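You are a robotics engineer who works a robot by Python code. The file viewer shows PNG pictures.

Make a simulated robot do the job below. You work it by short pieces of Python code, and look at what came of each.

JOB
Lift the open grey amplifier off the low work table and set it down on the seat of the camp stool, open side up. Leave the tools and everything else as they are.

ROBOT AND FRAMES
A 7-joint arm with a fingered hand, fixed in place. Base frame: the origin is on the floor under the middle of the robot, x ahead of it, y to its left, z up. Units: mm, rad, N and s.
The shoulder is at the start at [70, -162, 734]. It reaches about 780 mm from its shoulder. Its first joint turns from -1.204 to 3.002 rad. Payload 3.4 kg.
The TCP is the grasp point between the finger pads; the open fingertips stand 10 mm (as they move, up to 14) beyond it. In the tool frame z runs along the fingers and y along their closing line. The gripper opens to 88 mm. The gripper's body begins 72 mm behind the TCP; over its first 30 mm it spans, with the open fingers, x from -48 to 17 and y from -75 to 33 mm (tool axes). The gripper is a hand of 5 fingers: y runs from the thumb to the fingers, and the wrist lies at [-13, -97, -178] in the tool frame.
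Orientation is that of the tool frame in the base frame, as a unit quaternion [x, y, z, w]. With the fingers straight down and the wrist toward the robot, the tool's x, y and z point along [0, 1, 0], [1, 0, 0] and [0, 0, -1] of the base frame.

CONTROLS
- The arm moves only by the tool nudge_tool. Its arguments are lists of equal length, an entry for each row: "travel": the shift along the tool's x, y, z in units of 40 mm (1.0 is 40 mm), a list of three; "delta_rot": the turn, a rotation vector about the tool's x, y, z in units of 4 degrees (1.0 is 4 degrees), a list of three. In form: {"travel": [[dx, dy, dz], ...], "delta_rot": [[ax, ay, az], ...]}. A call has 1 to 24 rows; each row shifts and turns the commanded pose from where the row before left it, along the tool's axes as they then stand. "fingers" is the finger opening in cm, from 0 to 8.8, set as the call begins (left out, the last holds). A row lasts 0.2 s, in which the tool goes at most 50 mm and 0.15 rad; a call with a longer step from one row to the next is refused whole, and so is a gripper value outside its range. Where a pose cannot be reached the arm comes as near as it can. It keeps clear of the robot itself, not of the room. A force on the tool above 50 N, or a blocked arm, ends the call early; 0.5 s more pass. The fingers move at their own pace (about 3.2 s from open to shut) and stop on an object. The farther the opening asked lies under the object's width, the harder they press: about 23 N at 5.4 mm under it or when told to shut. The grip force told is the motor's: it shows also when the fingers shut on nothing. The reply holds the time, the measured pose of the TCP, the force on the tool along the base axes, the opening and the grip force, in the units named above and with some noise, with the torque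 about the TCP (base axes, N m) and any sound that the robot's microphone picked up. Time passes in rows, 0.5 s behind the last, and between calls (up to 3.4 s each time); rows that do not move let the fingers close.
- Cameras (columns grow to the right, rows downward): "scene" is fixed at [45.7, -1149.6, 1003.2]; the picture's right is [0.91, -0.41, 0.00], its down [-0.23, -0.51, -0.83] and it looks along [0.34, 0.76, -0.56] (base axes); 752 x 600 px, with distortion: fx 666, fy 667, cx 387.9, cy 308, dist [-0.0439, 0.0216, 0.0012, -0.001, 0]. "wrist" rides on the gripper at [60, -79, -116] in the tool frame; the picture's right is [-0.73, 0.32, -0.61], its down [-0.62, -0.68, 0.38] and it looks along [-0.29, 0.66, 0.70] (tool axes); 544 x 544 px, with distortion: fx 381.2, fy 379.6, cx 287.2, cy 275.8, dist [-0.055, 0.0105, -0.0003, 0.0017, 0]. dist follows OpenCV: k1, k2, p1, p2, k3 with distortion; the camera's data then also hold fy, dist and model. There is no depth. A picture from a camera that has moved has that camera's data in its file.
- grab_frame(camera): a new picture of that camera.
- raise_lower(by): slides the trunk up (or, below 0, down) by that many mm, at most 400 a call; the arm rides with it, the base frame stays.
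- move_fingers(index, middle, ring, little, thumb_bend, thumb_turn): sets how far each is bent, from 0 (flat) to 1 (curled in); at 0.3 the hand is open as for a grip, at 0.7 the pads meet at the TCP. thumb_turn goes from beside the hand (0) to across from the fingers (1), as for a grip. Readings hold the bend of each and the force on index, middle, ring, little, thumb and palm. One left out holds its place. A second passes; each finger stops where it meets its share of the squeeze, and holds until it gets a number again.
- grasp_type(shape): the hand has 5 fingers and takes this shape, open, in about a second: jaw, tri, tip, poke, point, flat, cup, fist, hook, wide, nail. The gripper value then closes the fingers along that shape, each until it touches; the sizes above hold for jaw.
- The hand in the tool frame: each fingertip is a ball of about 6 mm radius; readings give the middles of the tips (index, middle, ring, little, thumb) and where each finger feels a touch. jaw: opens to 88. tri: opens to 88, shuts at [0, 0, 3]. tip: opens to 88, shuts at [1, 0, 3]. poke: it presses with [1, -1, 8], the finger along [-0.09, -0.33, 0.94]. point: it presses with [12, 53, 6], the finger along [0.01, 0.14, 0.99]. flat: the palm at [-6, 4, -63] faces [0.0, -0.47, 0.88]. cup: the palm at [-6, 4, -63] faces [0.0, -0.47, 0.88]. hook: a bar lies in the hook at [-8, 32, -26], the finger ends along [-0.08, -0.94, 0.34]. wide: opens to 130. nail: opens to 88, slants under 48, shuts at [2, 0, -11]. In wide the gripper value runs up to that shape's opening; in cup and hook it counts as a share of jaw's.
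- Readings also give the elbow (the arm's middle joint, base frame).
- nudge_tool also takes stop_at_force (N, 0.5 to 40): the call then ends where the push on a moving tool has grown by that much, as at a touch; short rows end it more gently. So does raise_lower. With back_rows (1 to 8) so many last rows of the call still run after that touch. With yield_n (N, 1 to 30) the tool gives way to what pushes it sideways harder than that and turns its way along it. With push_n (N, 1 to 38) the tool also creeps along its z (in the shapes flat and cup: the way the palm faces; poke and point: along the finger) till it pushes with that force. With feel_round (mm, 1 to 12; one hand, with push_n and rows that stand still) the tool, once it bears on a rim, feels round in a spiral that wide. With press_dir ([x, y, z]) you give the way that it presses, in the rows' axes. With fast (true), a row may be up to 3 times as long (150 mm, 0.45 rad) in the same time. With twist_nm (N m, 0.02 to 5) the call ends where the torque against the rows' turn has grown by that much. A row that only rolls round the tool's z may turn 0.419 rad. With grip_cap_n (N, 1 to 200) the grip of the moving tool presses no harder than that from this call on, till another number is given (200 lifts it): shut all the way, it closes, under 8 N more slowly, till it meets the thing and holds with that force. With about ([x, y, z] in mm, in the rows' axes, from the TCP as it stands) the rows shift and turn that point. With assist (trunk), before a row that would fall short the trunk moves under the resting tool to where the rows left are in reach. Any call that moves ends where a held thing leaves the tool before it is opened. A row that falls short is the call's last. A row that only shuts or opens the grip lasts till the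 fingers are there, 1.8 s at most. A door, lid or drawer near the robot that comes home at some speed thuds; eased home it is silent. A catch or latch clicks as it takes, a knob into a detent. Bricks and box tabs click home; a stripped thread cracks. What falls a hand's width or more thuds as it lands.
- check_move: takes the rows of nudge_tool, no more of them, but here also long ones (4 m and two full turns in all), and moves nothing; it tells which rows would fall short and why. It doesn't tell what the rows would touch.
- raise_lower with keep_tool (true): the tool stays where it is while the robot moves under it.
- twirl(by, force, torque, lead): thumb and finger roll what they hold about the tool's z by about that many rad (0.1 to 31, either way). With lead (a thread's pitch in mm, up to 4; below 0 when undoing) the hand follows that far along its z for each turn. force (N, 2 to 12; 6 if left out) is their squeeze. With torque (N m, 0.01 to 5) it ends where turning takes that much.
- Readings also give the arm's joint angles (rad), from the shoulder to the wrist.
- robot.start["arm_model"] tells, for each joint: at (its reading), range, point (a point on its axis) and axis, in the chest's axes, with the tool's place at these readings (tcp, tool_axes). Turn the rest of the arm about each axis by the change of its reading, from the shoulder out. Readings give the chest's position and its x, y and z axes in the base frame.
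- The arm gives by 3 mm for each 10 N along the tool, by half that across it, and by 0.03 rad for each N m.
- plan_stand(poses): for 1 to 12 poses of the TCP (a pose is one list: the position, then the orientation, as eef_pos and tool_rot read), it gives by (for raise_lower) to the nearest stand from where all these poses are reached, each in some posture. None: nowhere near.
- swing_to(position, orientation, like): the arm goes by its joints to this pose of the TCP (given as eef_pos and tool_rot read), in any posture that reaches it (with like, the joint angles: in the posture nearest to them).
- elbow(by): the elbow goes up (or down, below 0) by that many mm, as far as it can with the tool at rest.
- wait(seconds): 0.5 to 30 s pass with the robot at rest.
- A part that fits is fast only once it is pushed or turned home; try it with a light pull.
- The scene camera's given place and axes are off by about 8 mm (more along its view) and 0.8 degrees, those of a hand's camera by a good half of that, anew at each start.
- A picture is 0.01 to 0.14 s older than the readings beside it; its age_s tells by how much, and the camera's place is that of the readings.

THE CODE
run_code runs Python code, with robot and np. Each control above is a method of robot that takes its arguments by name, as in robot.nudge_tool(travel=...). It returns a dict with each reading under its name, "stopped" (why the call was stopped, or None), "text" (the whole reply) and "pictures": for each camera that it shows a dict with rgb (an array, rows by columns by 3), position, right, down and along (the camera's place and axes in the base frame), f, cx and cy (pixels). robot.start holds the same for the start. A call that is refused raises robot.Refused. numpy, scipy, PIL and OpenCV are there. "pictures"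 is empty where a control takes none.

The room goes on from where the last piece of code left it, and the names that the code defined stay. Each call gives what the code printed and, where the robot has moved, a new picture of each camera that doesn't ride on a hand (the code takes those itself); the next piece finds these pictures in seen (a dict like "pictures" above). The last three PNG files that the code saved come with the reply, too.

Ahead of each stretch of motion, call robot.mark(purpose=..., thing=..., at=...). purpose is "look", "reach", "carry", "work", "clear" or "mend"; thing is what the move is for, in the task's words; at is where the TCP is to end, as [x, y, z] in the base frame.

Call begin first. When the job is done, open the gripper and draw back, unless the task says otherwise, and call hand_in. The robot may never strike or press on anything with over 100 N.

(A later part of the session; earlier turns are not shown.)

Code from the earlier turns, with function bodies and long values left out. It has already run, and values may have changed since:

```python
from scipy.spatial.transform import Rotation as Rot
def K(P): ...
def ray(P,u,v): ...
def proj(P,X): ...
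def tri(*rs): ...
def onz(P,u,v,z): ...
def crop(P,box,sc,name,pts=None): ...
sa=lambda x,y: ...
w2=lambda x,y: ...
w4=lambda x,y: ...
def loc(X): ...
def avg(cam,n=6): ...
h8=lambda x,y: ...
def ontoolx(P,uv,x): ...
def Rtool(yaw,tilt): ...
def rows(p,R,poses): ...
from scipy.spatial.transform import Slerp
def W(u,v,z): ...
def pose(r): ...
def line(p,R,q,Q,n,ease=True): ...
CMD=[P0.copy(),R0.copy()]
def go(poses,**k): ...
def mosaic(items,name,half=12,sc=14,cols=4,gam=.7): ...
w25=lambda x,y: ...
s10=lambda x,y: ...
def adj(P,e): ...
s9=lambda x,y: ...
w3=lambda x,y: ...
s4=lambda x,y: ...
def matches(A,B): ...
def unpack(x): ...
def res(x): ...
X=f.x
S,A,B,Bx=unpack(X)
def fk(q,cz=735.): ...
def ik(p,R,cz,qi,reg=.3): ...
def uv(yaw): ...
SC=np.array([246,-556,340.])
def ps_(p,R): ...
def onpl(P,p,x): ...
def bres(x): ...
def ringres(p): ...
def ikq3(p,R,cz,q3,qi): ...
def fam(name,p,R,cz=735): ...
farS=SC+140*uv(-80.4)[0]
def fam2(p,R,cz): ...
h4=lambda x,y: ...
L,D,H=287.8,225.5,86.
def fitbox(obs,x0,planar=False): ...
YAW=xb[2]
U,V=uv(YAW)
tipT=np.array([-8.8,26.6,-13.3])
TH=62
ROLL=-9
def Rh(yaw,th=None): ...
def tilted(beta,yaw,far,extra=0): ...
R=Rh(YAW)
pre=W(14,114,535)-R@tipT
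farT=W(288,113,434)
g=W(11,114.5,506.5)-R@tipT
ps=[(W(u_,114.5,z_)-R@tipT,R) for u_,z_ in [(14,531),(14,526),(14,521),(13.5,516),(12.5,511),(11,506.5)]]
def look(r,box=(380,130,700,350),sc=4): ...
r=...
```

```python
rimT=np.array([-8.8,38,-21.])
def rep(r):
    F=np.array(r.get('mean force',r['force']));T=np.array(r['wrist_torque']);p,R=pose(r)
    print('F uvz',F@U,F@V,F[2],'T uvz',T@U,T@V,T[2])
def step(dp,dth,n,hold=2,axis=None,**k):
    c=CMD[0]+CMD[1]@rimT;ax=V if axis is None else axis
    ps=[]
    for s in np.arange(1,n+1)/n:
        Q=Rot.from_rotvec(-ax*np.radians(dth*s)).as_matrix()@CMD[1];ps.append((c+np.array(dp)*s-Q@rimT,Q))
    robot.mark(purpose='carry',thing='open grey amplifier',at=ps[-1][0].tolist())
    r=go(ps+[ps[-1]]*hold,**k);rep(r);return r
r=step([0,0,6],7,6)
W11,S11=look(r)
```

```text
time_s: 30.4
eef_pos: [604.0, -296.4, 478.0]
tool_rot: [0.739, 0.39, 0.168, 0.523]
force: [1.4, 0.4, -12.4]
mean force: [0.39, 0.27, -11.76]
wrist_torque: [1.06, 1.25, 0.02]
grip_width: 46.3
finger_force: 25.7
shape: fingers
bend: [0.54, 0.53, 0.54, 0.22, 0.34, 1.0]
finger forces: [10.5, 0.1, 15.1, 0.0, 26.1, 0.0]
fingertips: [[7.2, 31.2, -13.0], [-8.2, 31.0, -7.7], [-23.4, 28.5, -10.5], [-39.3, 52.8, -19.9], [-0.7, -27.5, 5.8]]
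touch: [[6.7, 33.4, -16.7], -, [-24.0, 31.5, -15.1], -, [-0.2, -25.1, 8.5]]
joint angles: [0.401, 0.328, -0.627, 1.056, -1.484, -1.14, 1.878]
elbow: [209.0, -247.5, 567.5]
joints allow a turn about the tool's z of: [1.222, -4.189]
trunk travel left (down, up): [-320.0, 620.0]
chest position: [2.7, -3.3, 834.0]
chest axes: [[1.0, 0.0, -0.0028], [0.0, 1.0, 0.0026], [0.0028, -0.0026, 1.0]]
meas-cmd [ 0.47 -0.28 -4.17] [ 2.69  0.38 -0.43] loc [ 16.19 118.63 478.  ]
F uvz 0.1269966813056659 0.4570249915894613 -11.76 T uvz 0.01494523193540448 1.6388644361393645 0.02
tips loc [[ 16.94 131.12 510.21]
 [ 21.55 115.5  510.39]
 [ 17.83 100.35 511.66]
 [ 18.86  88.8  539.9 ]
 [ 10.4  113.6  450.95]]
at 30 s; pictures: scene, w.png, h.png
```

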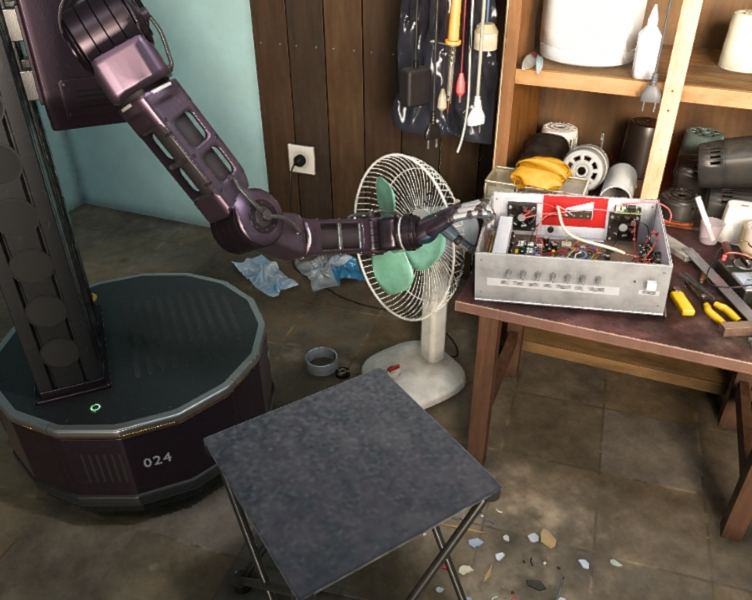

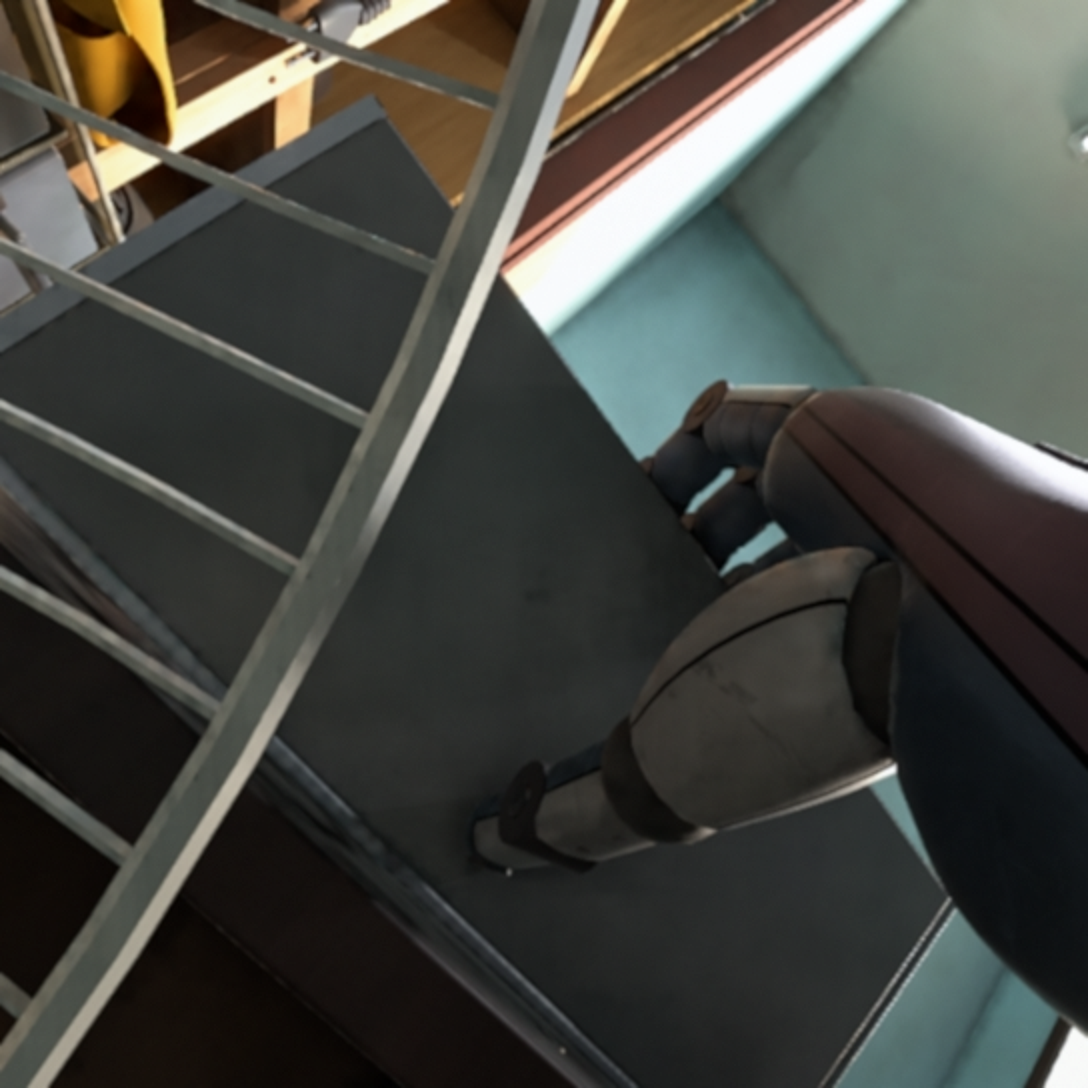

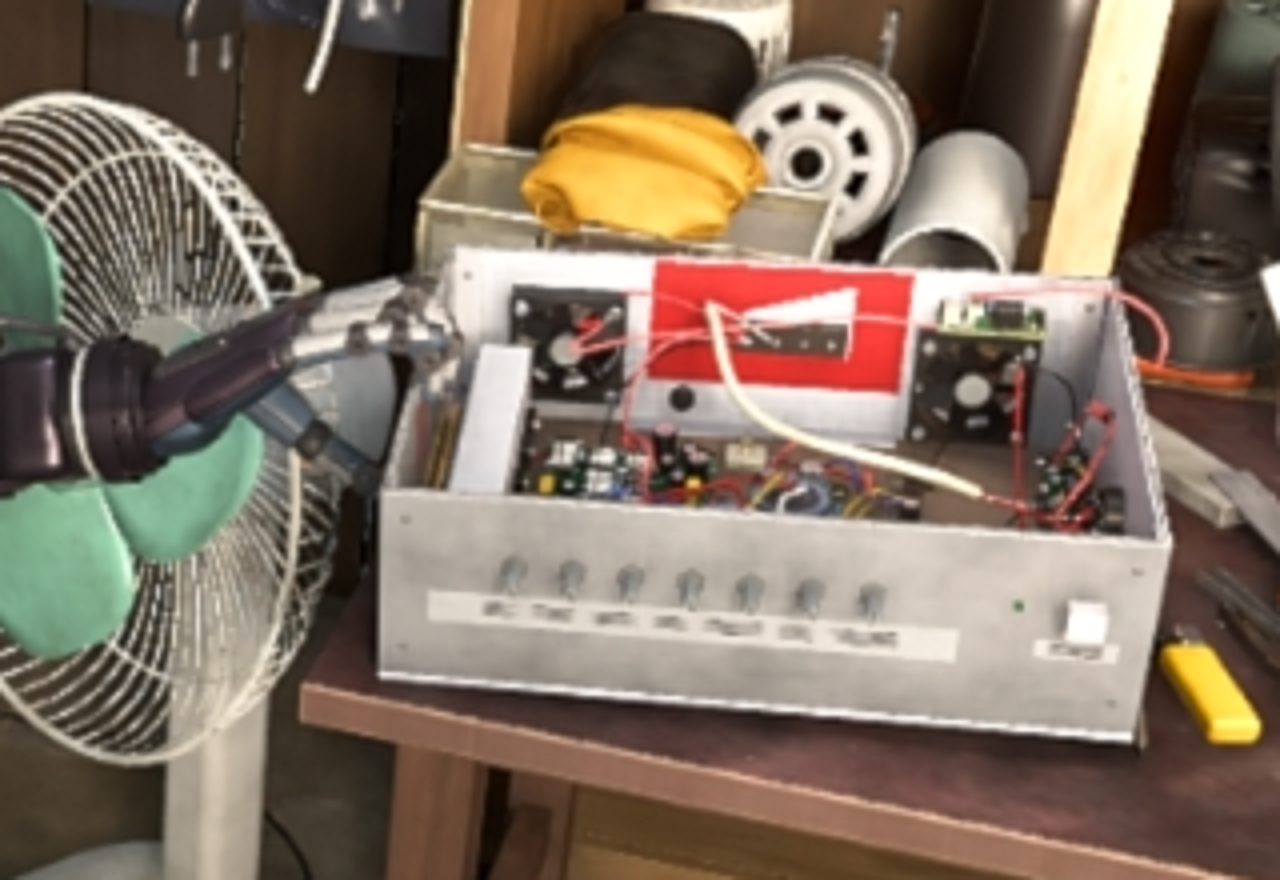

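```python
r11=r
(o,Rb),xb=fitbox([(S,(0,0,0),h4(381,489)),(S,(L,0,0),h4(1171,543)),(S,(0,0,-H),h4(377,680)),(S,(L,0,-H),h4(1135,745)),(S,(L,D,0),h4(1115,279)),(S,(0,D,0),h4(450,249)),(adj(W11,X[6:12]),(0,D,0),w2(375,94))],[518,-384,520,-37,0,0])
r=step([0,0,18],-2,6,hold=3)
W12,S12=look(r);r12=r
```

```text
box [ 528.55 -386.61  516.32  -37.18   -2.95    2.33] res [ 0.62  0.37 -0.37  1.02  0.73 -1.33 -1.69 -1.51 -0.4  -0.63 -0.77 -1.94
 -0.33  0.78]
time_s: 32.9
eef_pos: [601.0, -295.1, 501.9]
tool_rot: [0.736, 0.389, 0.172, 0.526]
force: [-0.4, 0.2, -13.5]
mean force: [-0.1, -0.15, -12.55]
wrist_torque: [1.03, 1.23, -0.01]
grip_width: 46.2
finger_force: 25.7
shape: fingers
bend: [0.54, 0.53, 0.54, 0.22, 0.34, 1.0]
finger forces: [11.3, 0.1, 14.0, 0.1, 25.8, 0.0]
fingertips: [[7.4, 31.0, -11.9], [-8.2, 31.0, -7.7], [-24.2, 29.1, -9.7], [-39.3, 52.8, -19.9], [1.1, -27.3, 5.4]]
touch: [[7.9, 33.0, -17.8], -, [-24.1, 31.2, -14.9], -, [0.9, -26.5, 8.7]]
joint angles: [0.375, 0.358, -0.602, 1.187, -1.447, -1.131, 1.782]
elbow: [202.2, -254.3, 565.4]
joints allow a turn about the tool's z of: [1.745, -4.014]
trunk travel left (down, up): [-320.0, 620.0]
chest position: [2.6, -3.3, 834.0]
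chest axes: [[1.0, 0.0, -0.0027], [0.0, 1.0, 0.0027], [0.0027, -0.0027, 1.0]]
meas-cmd [-1.35  0.04  1.91] [ 0.08  0.3  -0.15] loc [ 13.05 117.71 501.9 ]
F uvz 0.019111338094522607 -0.1792616990777362 -12.55 T uvz 0.004684117500721304 1.604299865686973 -0.01
tips loc [[ 14.35 130.19 533.52]
 [ 18.09 114.49 534.33]
 [ 15.38  98.56 535.88]
 [ 15.19  87.68 563.72]
 [  7.3  114.59 474.83]]
at 33 s; pictures: scene, w.png, h.png
```

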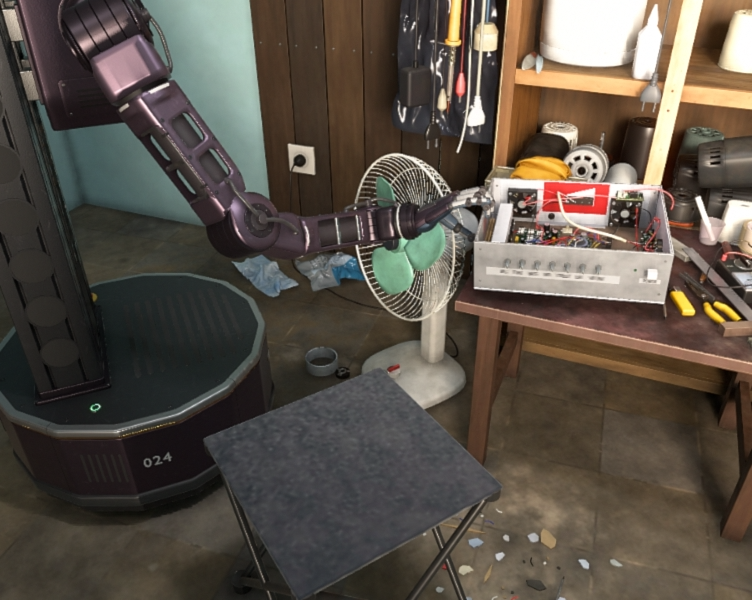

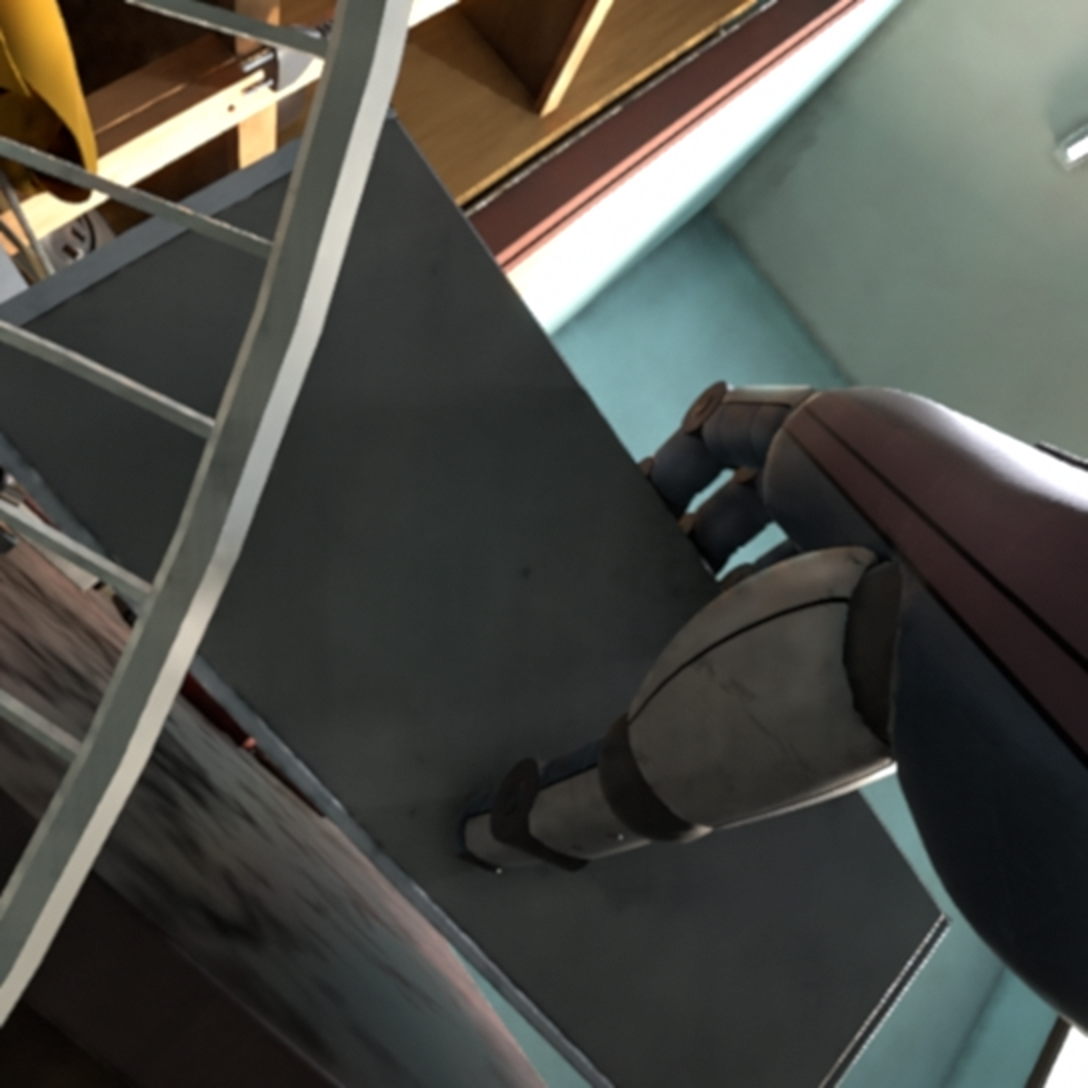

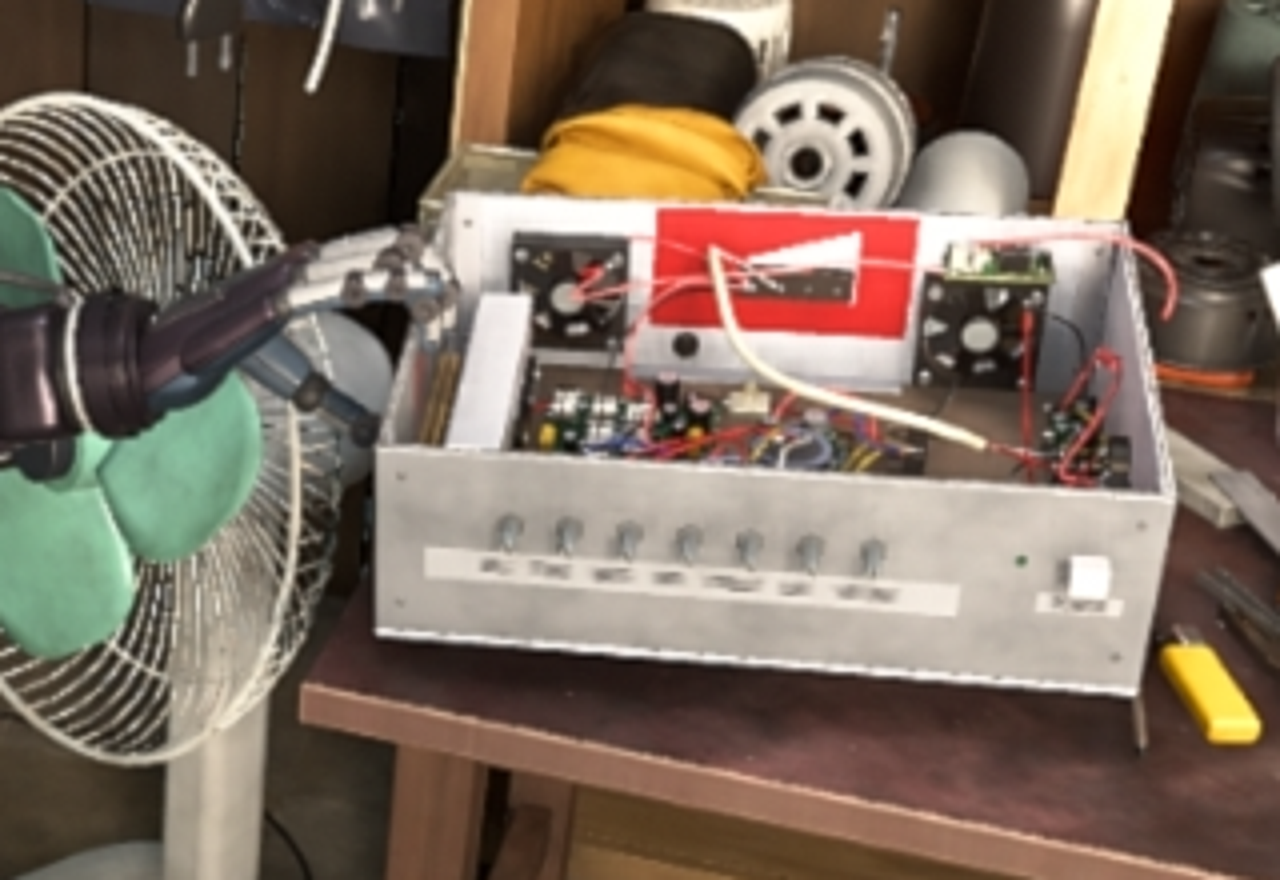

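```python
(o,Rb),xb=fitbox([(S,(0,0,0),h4(375,446)),(S,(L,0,0),h4(1176,496)),(S,(0,0,-H),h4(373,637)),(S,(L,0,-H),h4(1139,696)),(S,(L,D,0),h4(1124,222)),(S,(0,D,0),h4(450,195)),(adj(W12,X[6:12]),(0,0,0),w2(950,922))],[518,-384,520,-37,0,0])
p,R=pose(r12)
cb=o+Rb@np.array([L/2,D/2,-H]);print('bottom centre',cb,loc(cb))
cT=R.T@(cb-p);RT=R.T@Rb
def hand(c,B):
    Q=B@RT.T;return c-Q@cT,Q
c0=CMD[0]+CMD[1]@cT;B0=CMD[1]@RT;e0=Rot.from_matrix(B0).as_euler('ZYX',degrees=True)
def sm(t): t=np.clip(t,0,1);return t*t*(3-2*t)
c3=SC.copy();c1=c0-170*V;c2=c3+(c1-c3)*.35
path=[];N=24
for i in range(1,N+1):
    t=i/N;s=sm(t/.94)
    c=(1-s)**3*c0+3*(1-s)**2*s*c1+3*(1-s)*s*s*c2+s**3*c3
    c[2]=c0[2]+(480-c0[2])*sm(t/.25)+(385-480)*sm((t-.55)/.45)
    B=Rot.from_euler('ZYX',[e0[0]+(-80.4-e0[0])*s,e0[1]+(1-e0[1])*sm(t/.5),e0[2]*(1-sm(t/.4))],degrees=True).as_matrix()
    path.append(hand(c,B))
    cs=[loc(c+B@np.array([a*L/2,b*D/2,0])) for a,b in((-1,1),(1,1),(1,-1))]
    if i%2==0: print(i,*cs)
fin=hand(SC,Rot.from_euler('z',-80.4,degrees=True).as_matrix())
print(robot.check_move(**rows(*CMD,path))['text'])
print(robot.check_move(**rows(*CMD,path[2:]+[(fin[0]-[0,0,12],fin[1]),(fin[0]+[0,0,100],Rh(-80.4,55))]))['text'])
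```

```text
box [ 527.28 -383.1   534.1   -37.97   -3.66    3.22] res [ 1.1   0.05 -0.45  0.23  1.57 -1.21 -0.98 -1.02  0.29  0.62  0.13  0.15
  0.27  0.48]
bottom centre [ 716.73 -382.02  463.94] [157.61 124.95 463.94]
2 [ 13.5  224.89 463.95] [300.76 227.66 481.2 ] [303.62   2.46 469.91]
4 [ 15.65 200.25 472.99] [302.99 190.14 485.8 ] [295.42 -35.09 477.86]
6 [ 13.48 163.04 478.51] [299.68 133.64 485.52] [276.74 -90.65 481.49]
8 [  3.19 116.87 479.86] [286.03  63.72 481.08] [ 244.39 -157.9   480.14]
10 [-15.95  65.97 481.62] [260.69 -13.36 478.38] [ 198.53 -230.12  478.38]
12 [-41.49  14.83 482.51] [226.09 -91.02 477.49] [ 143.15 -300.71  477.49]
14 [-68.96 -32.27 481.02] [ 187.35 -163.07  476.  ] [  84.84 -363.93  476.  ]
16 [-93.64 -71.9  466.67] [ 150.36 -224.45  461.64] [  30.82 -415.65  461.64]
18 [-112.22 -101.92  442.9 ] [ 120.11 -271.7   437.87] [ -12.94 -453.77  437.87]
20 [-123.64 -121.44  416.95] [  99.61 -303.01  411.93] [ -42.67 -477.95  411.93]
22 [-128.42 -130.22  396.08] [  90.24 -317.28  391.06] [ -56.36 -488.63  391.06]
24 [-128.66 -130.68  387.51] [  89.74 -318.03  382.49] [ -57.08 -489.19  382.49]
every row is in reach
fingertips at the last pose, as now bent (base frame): [[236.0, -420.0, 467.0], [221.0, -425.0, 468.0], [205.0, -424.0, 470.0], [197.0, -428.0, 499.0], [216.0, -411.0, 410.0]]
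every row is in reach
fingertips at the last pose, as now bent (base frame): [[235.0, -423.0, 519.0], [219.0, -429.0, 520.0], [204.0, -428.0, 521.0], [195.0, -436.0, 549.0], [217.0, -407.0, 463.0]]
at 33 s; pictures: scene
```

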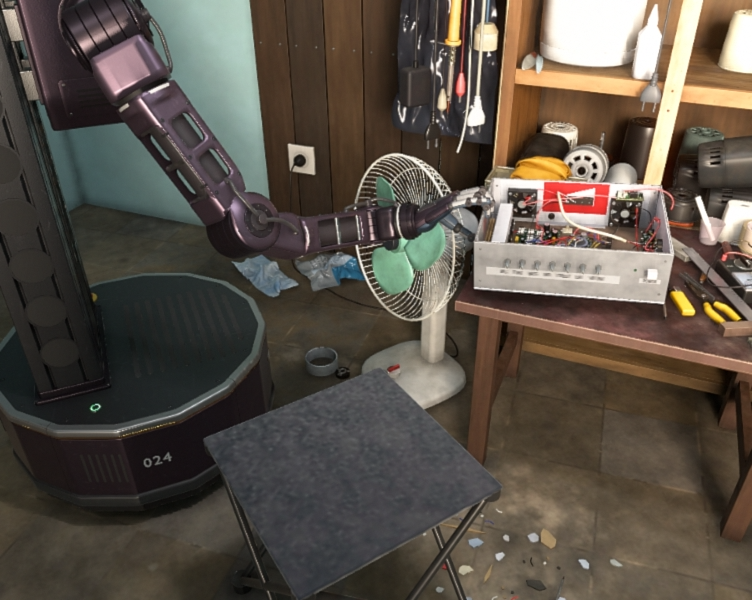

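```python
robot.mark(purpose='carry',thing='open grey amplifier',at=fin[0].tolist())
r=go(path);r13=r;print(r['stopped'])
W13,S13=look(r,(170,240,560,600),3)
```

```text
time_s: 39.0
eef_pos: [221.6, -419.5, 436.4]
tool_rot: [0.849, 0.114, -0.047, 0.515]
force: [0.5, -0.1, -12.5]
wrist_torque: [1.57, 0.21, 0.01]
grip_width: 46.4
finger_force: 24.8
shape: fingers
bend: [0.54, 0.53, 0.54, 0.22, 0.34, 0.99]
finger forces: [10.6, 0.0, 15.0, 0.0, 24.7, 0.0]
fingertips: [[7.4, 31.0, -11.9], [-8.2, 31.0, -7.7], [-24.2, 29.1, -9.7], [-39.3, 52.8, -19.9], [1.1, -27.3, 5.4]]
touch: [[7.9, 34.1, -18.1], -, [-23.7, 30.9, -15.0], -, [2.1, -25.8, 9.1]]
joint angles: [-0.511, 0.072, 0.122, 1.738, -1.684, -1.349, 1.751]
elbow: [-57.2, -189.0, 551.1]
joints allow a turn about the tool's z of: [0.0, -2.793]
trunk travel left (down, up): [-320.0, 620.0]
chest position: [0.2, -4.6, 834.1]
chest axes: [[1.0, 0.0, -0.0001], [0.0, 1.0, 0.0031], [0.0001, -0.0031, 1.0]]
meas-cmd [-0.83 -2.67  1.72] [0.59 0.8  0.71] loc [-198.95 -220.63  436.4 ]
None
tips loc [[-186.63 -213.21  467.23]
 [-194.31 -227.38  468.35]
 [-206.83 -237.42  470.79]
 [-211.61 -246.21  498.96]
 [-207.85 -218.27  410.12]]
at 39 s; pictures: scene, w.png, h.png
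```

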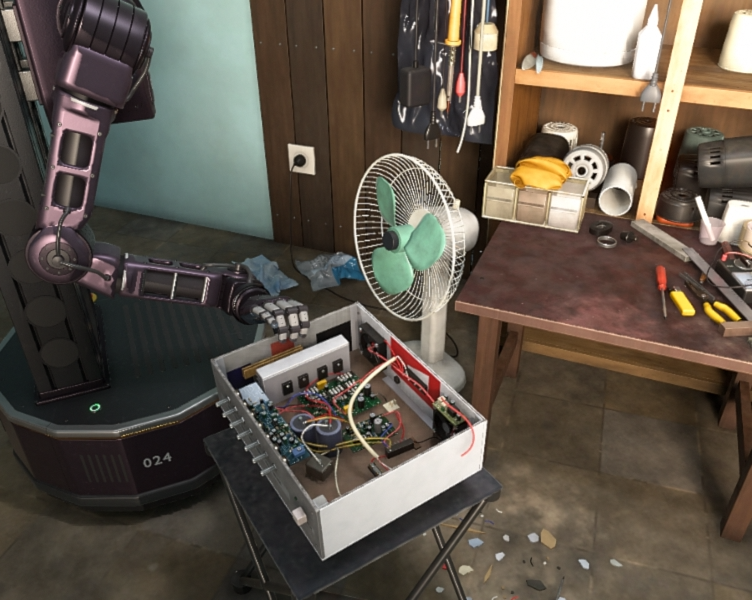

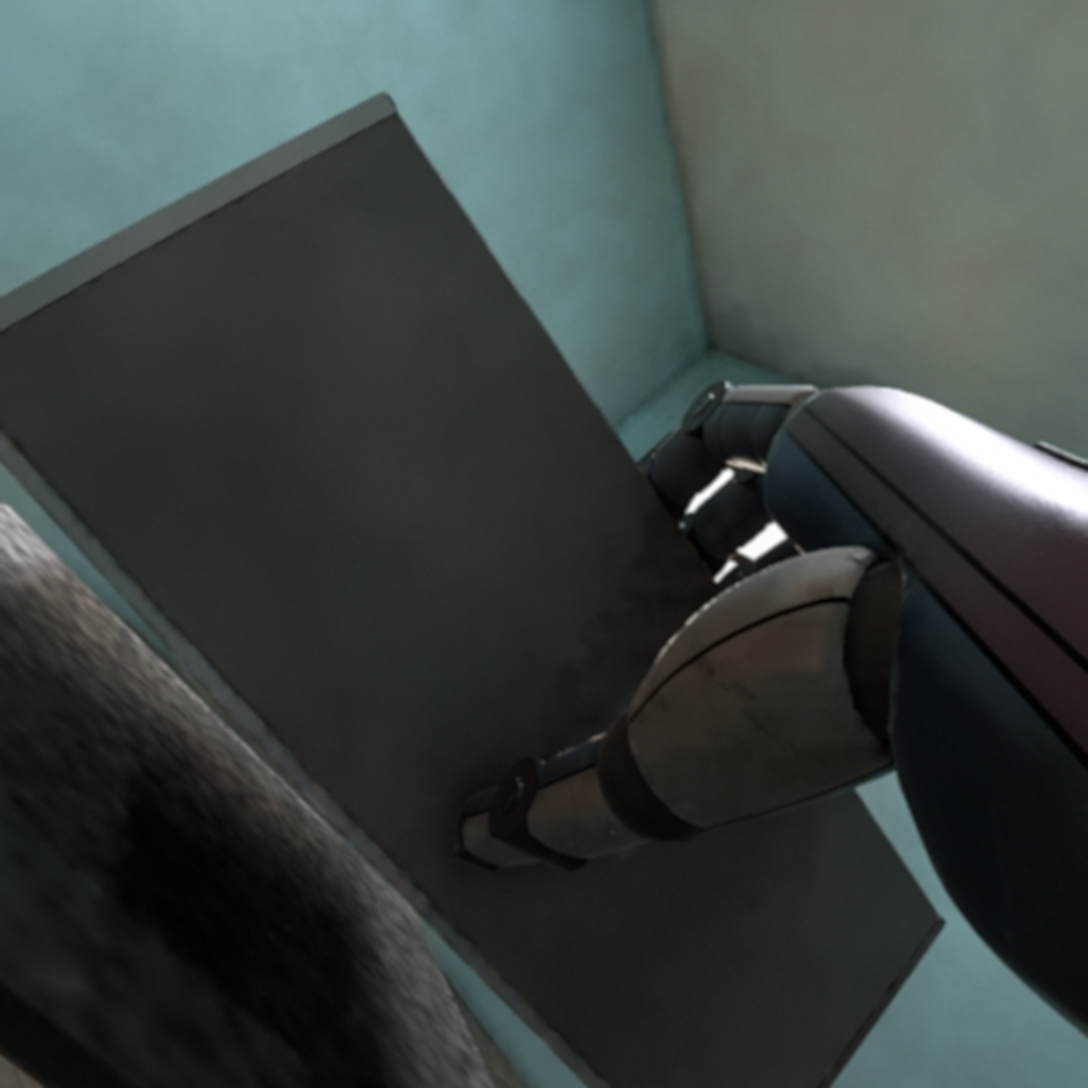

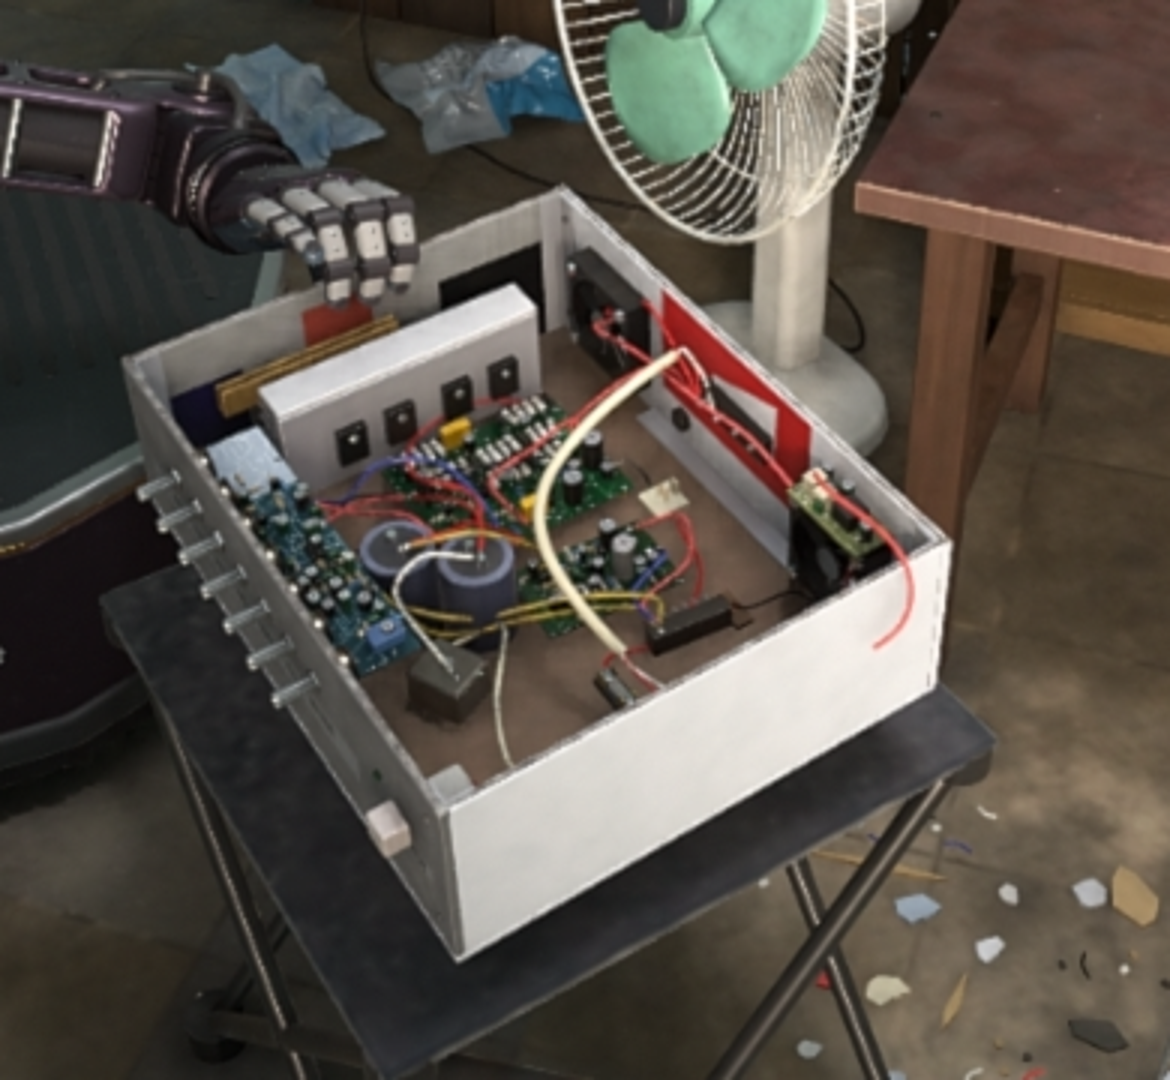

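```python
h3=lambda x,y:(170+x/3-.5,240+y/3-.5)
Wa=adj(W13,X[6:12])
(o,Rb),xb=fitbox([(S,(0,0,0),h3(121,358)),(S,(L,0,0),h3(445,810)),(S,(L,0,-H),h3(459,962)),(S,(L,D,0),h3(951,539)),(S,(L,D,-H),h3(938,688)),(S,(0,D,0),h3(563,182)),(Wa,(0,0,0),w2(944,922)),(Wa,(0,D,0),w2(387,91))],[120,-430,470,-80,0,0])
cb=o+Rb@np.array([L/2,D/2,-H]);print(cb)
for z in (330,335,340,345,350,355,360):
    c=np.array([onz(S,*s4(*p),z) for p in [(52,355),(762,68),(1250,547),(432,998)]])
    out=[]
    for (i,j),pp in (((2,3),[(15,508),(230,735),(380,878)]),((0,1),[(0,985),(130,1085)])):
        for q_ in pp:
            oo,d=ray(Wa,*w2(*q_));n=np.cross(c[j]-c[i],d);out.append((c[i]-oo)@n/np.linalg.norm(n))
    print(z,c.mean(0),np.array(out))
```

```text
box [ 108.66 -436.49  474.31  -80.12    1.74    2.16] res [ 3.06 -0.54  0.28  0.38  1.56 -1.16  1.63  0.72  0.62  0.09  2.24  1.5
  2.28  1.21  0.59  0.77]
[ 247.11 -555.87  388.3 ]
330 [ 249.49 -545.8   330.  ] [-15.67 -13.45 -15.22  19.16  19.38]
335 [ 247.96 -550.33  335.  ] [-10.25  -8.01  -9.78  12.27  12.48]
340 [ 246.43 -554.87  340.  ] [-4.82 -2.57 -4.35  5.37  5.59]
345 [ 244.9 -559.4  345. ] [ 0.61  2.87  1.08 -1.53 -1.31]
350 [ 243.37 -563.94  350.  ] [ 6.04  8.31  6.51 -8.43 -8.2 ]
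355 [ 241.84 -568.47  355.  ] [ 11.47  13.75  11.94 -15.33 -15.1 ]
360 [ 240.31 -573.    360.  ] [ 16.9   19.19  17.37 -22.23 -21.99]
at 39 s; pictures: none, as the robot has not moved
```

```python
SC=np.array([245.2,-557.5,344.])
cT=CMD[1].T@(cb-CMD[0]);RT=CMD[1].T@Rb
Bf=Rot.from_euler('ZYX',[-80.4,0.3,0.3],degrees=True).as_matrix();sl=Slerp([0,1],Rot.from_matrix([Rb,Bf]))
zs=[384,379,374,369,364,359,355,352,349.5,347.5,345.5,343.5,341.5,339.5,337.5]
ps=[]
for i,z in enumerate(zs):
    s=min(1,(i+1)/6);c=cb+(SC-cb)*s;c[2]=z;ps.append(hand(c,sl(s).as_matrix()))
chk=robot.check_move(**rows(*CMD,ps))['text'];print(chk)
assert chk.startswith('every')
robot.mark(purpose='carry',thing='open grey amplifier',at=hand(SC,Bf)[0].tolist())
r=go(ps,stop_at_force=9);print(r['stopped']);r14=r
U,V=uv(-80.4);FL=SC-U*L/2-V*D/2;rep(r)
W14,S14=look(r,(170,240,560,600),3)
```

```text
every row is in reach
fingertips at the last pose, as now bent (base frame): [[237.0, -419.0, 412.0], [221.0, -425.0, 414.0], [206.0, -424.0, 416.0], [199.0, -427.0, 446.0], [215.0, -413.0, 355.0]]
time_s: 42.6
eef_pos: [220.4, -416.7, 389.3]
tool_rot: [0.836, 0.122, -0.066, 0.53]
force: [0.1, 1.2, -5.9]
wrist_torque: [1.37, 0.15, 0.0]
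grip_width: 46.0
finger_force: 22.4
shape: fingers
bend: [0.53, 0.53, 0.52, 0.22, 0.34, 0.99]
finger forces: [8.6, 0.0, 14.3, 0.0, 22.4, 0.0]
fingertips: [[6.8, 32.7, -12.6], [-8.2, 31.0, -7.7], [-23.4, 30.1, -9.7], [-39.3, 52.8, -19.9], [0.8, -24.8, 5.9]]
touch: [[6.3, 34.5, -17.8], -, [-23.9, 33.2, -15.2], -, [2.7, -24.4, 9.5]]
joint angles: [-0.415, 0.058, 0.126, 1.445, -1.787, -1.384, 1.916]
elbow: [-29.0, -184.0, 540.8]
joints allow a turn about the tool's z of: [0.698, -2.618]
trunk travel left (down, up): [-320.0, 620.0]
chest position: [-1.2, -1.7, 833.1]
chest axes: [[1.0, 0.0, 0.0003], [0.0, 1.0, 0.0023], [-0.0003, -0.0023, 1.0]]
stopped in row 15: the force on the tool changed by as much as was asked; the commanded pose now lies on the row's line, as far along as the tool got
meas-cmd [-1.96  0.31  8.99] [-0.04  0.49  0.09] loc [-201.67 -219.25  389.3 ]
stopped in row 15: the force on the tool changed by as much as was asked; the commanded pose now lies on the row's line, as far along as the tool got
F uvz -1.1665183698129957 0.29872209976637304 -5.9 T uvz 0.08057377744048419 1.3758298827940072 0.0
tips loc [[  4.51 126.66 421.55]
 [  7.71 111.11 421.57]
 [  5.09  96.44 425.29]
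 [  5.7   86.95 453.25]
 [ -4.88 106.76 364.98]]
at 43 s; pictures: scene, w.png, h.png
```

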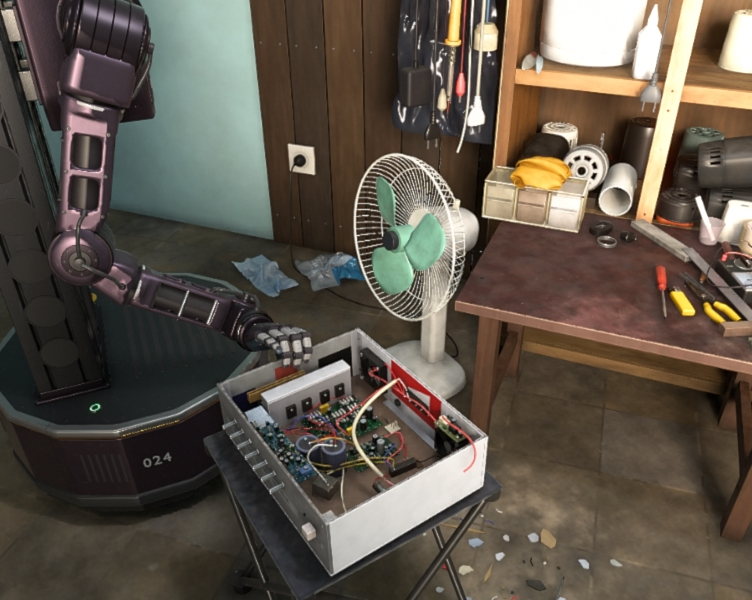

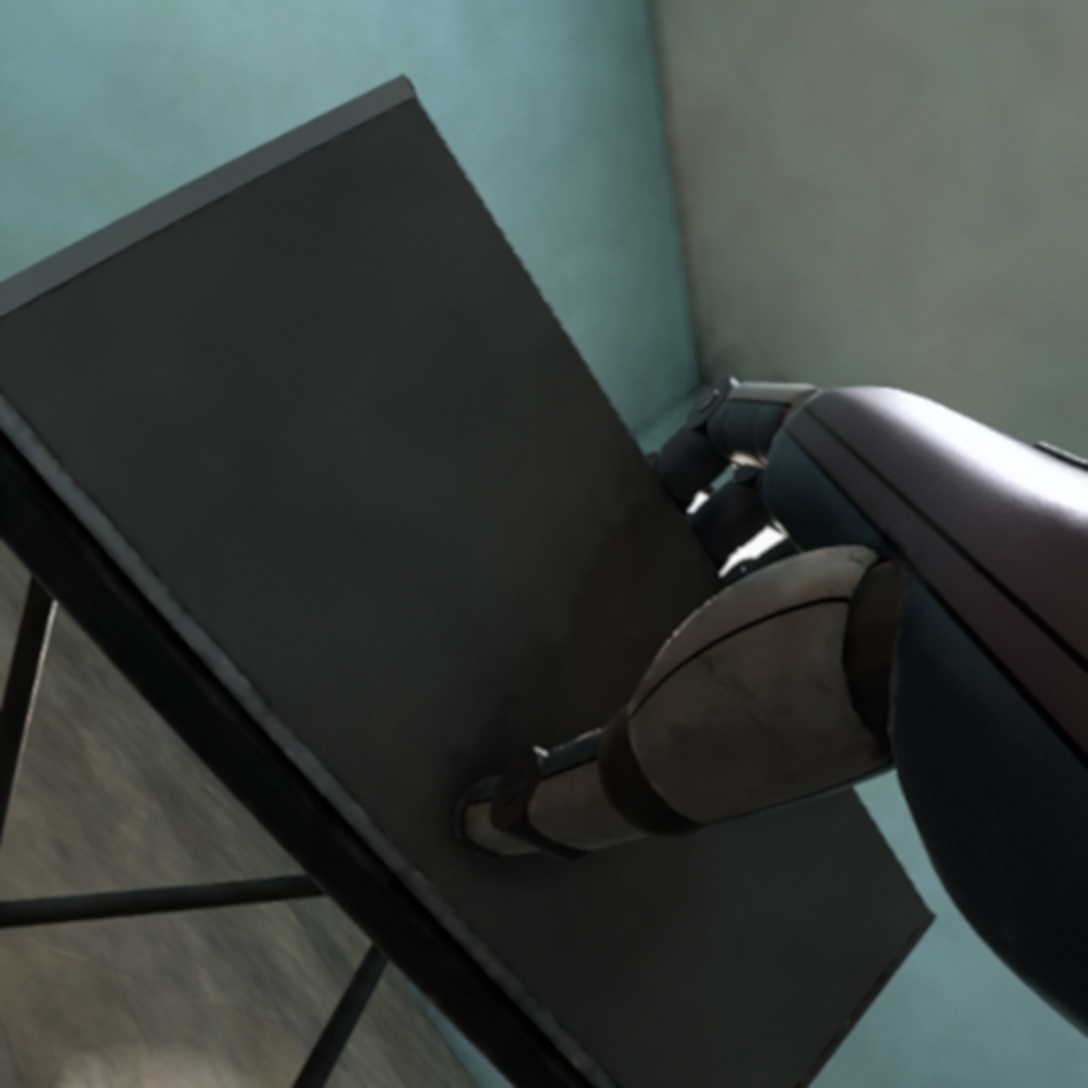

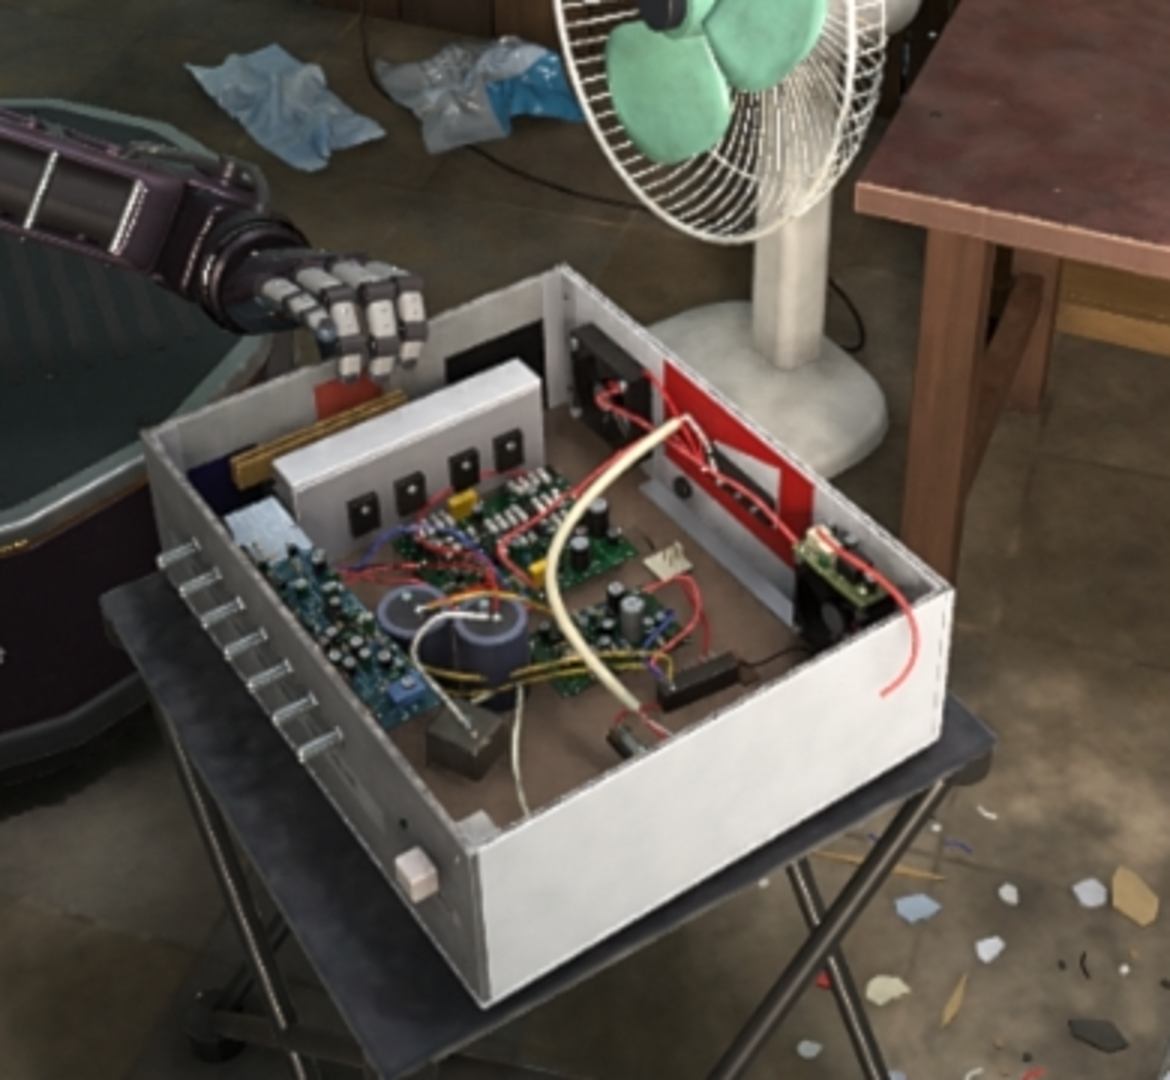

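```python
Wa=adj(W14,X[6:12])
(o,Rb),xb=fitbox([(S,(0,0,0),h3(139,431)),(S,(L,0,0),h3(475,854)),(S,(L,0,-H),h3(485,1009)),(S,(L,D,0),h3(954,588)),(S,(L,D,-H),h3(941,736)),(S,(0,D,0),h3(565,262)),(Wa,(0,0,0),w2(935,915)),(Wa,(0,D,0),w2(405,73))],[120,-430,430,-80,0,0])
print(o+Rb@np.array([L/2,D/2,-H]))
p,R=pose(r14);CMD[0]=np.array([CMD[0][0],CMD[0][1],p[2]])
piv=W(0,113,375)
ps=[]
for a in (1,2,3,4):
    Q=Rot.from_rotvec(V*np.radians(a)).as_matrix();ps.append((piv+Q@(CMD[0]-piv)-[0,0,.4*a],Q@CMD[1]))
ps+=[ps[-1]]*2
chk=robot.check_move(**rows(*CMD,ps))['text'];print(chk)
assert chk.startswith('every')
robot.mark(purpose='carry',thing='open grey amplifier',at=ps[-1][0].tolist())
r=go(ps);rep(r)
robot.mark(purpose='clear',thing='open grey amplifier',at=ps[-1][0].tolist())
r=robot.move_fingers(thumb_bend=.3);print(r['text']);rep(r)
W15,S15=look(r,(170,240,560,600),3)
```

```text
box [ 110.83 -437.23  432.59  -78.64   -1.03    0.3 ] res [ 3.22 -0.36  0.24  0.1   1.7  -0.8   1.43  0.58  0.97  0.73  1.73  0.31
  2.31  1.3   0.41  0.76]
[ 250.46 -557.49  349.79]
every row is in reach
fingertips at the last pose, as now bent (base frame): [[238.0, -422.0, 417.0], [222.0, -428.0, 417.0], [207.0, -428.0, 421.0], [199.0, -432.0, 448.0], [215.0, -412.0, 361.0]]
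time_s: 43.9
eef_pos: [220.2, -417.2, 389.0]
tool_rot: [0.849, 0.128, -0.07, 0.508]
force: [-0.6, 2.1, -1.7]
mean force: [-0.78, 1.27, -2.3]
wrist_torque: [0.88, 0.05, 0.04]
grip_width: 44.0
finger_force: 16.4
shape: fingers
bend: [0.53, 0.53, 0.52, 0.22, 0.35, 0.99]
finger forces: [7.1, 0.0, 9.9, 0.0, 16.7, 0.0]
fingertips: [[6.8, 32.7, -12.6], [-8.2, 31.0, -7.7], [-24.5, 29.4, -11.8], [-39.3, 52.8, -19.9], [1.7, -23.4, 6.3]]
touch: [[9.8, 40.8, -22.3], -, [-24.7, 31.7, -15.0], -, [1.7, -21.1, 8.6]]
joint angles: [-0.436, 0.075, 0.106, 1.503, -1.712, -1.367, 1.857]
elbow: [-34.3, -187.4, 542.3]
joints allow a turn about the tool's z of: [0.0, -2.967]
trunk travel left (down, up): [-320.0, 620.0]
chest position: [-1.5, -1.2, 833.0]
chest axes: [[1.0, 0.0, 0.0006], [0.0, 1.0, 0.0017], [-0.0006, -0.0017, 1.0]]
meas-cmd [-2.32  0.79  1.44] [-1.01  0.06 -0.18] loc [  1.4 111.5 389. ]
F uvz -1.382294589518101 -0.5572806005855442 -2.3 T uvz 0.0974566952566446 0.8760149499578495 0.04
time_s: 45.1
eef_pos: [221.1, -419.6, 386.2]
tool_rot: [0.855, 0.127, -0.07, 0.499]
force: [0.8, -1.4, 0.1]
mean force: [0.2, -0.57, -0.17]
wrist_torque: [0.1, 0.01, -0.03]
grip_width: 55.7
finger_force: 1.1
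shape: fingers
bend: [0.52, 0.53, 0.53, 0.22, 0.33, 0.98]
finger forces: [1.6, 0.1, 0.1, 0.0, 0.0, 0.0]
fingertips: [[6.8, 32.7, -12.6], [-8.2, 31.0, -7.7], [-24.5, 29.4, -11.8], [-39.3, 52.8, -19.9], [2.6, -35.0, 5.2]]
touch: [[9.5, 41.8, -26.2], -, -, -, -]
joint angles: [-0.442, 0.075, 0.113, 1.518, -1.688, -1.349, 1.848]
elbow: [-36.8, -188.2, 544.8]
trunk travel left (down, up): [-320.0, 620.0]
chest position: [-1.4, -1.6, 833.1]
chest axes: [[1.0, 0.0, 0.0007], [0.0, 1.0, 0.0014], [-0.0007, -0.0014, 1.0]]
F uvz 0.5953714904734082 0.10214102178592283 -0.17 T uvz 0.006816914300905163 0.10026729117421153 -0.03
tips loc [[  9.91 127.   418.03]
 [ 13.03 111.43 417.89]
 [  8.45  95.88 422.58]
 [ 13.25  87.43 449.75]
 [ -9.49 106.64 353.79]]
at 45 s; pictures: scene, w.png, h.png
```

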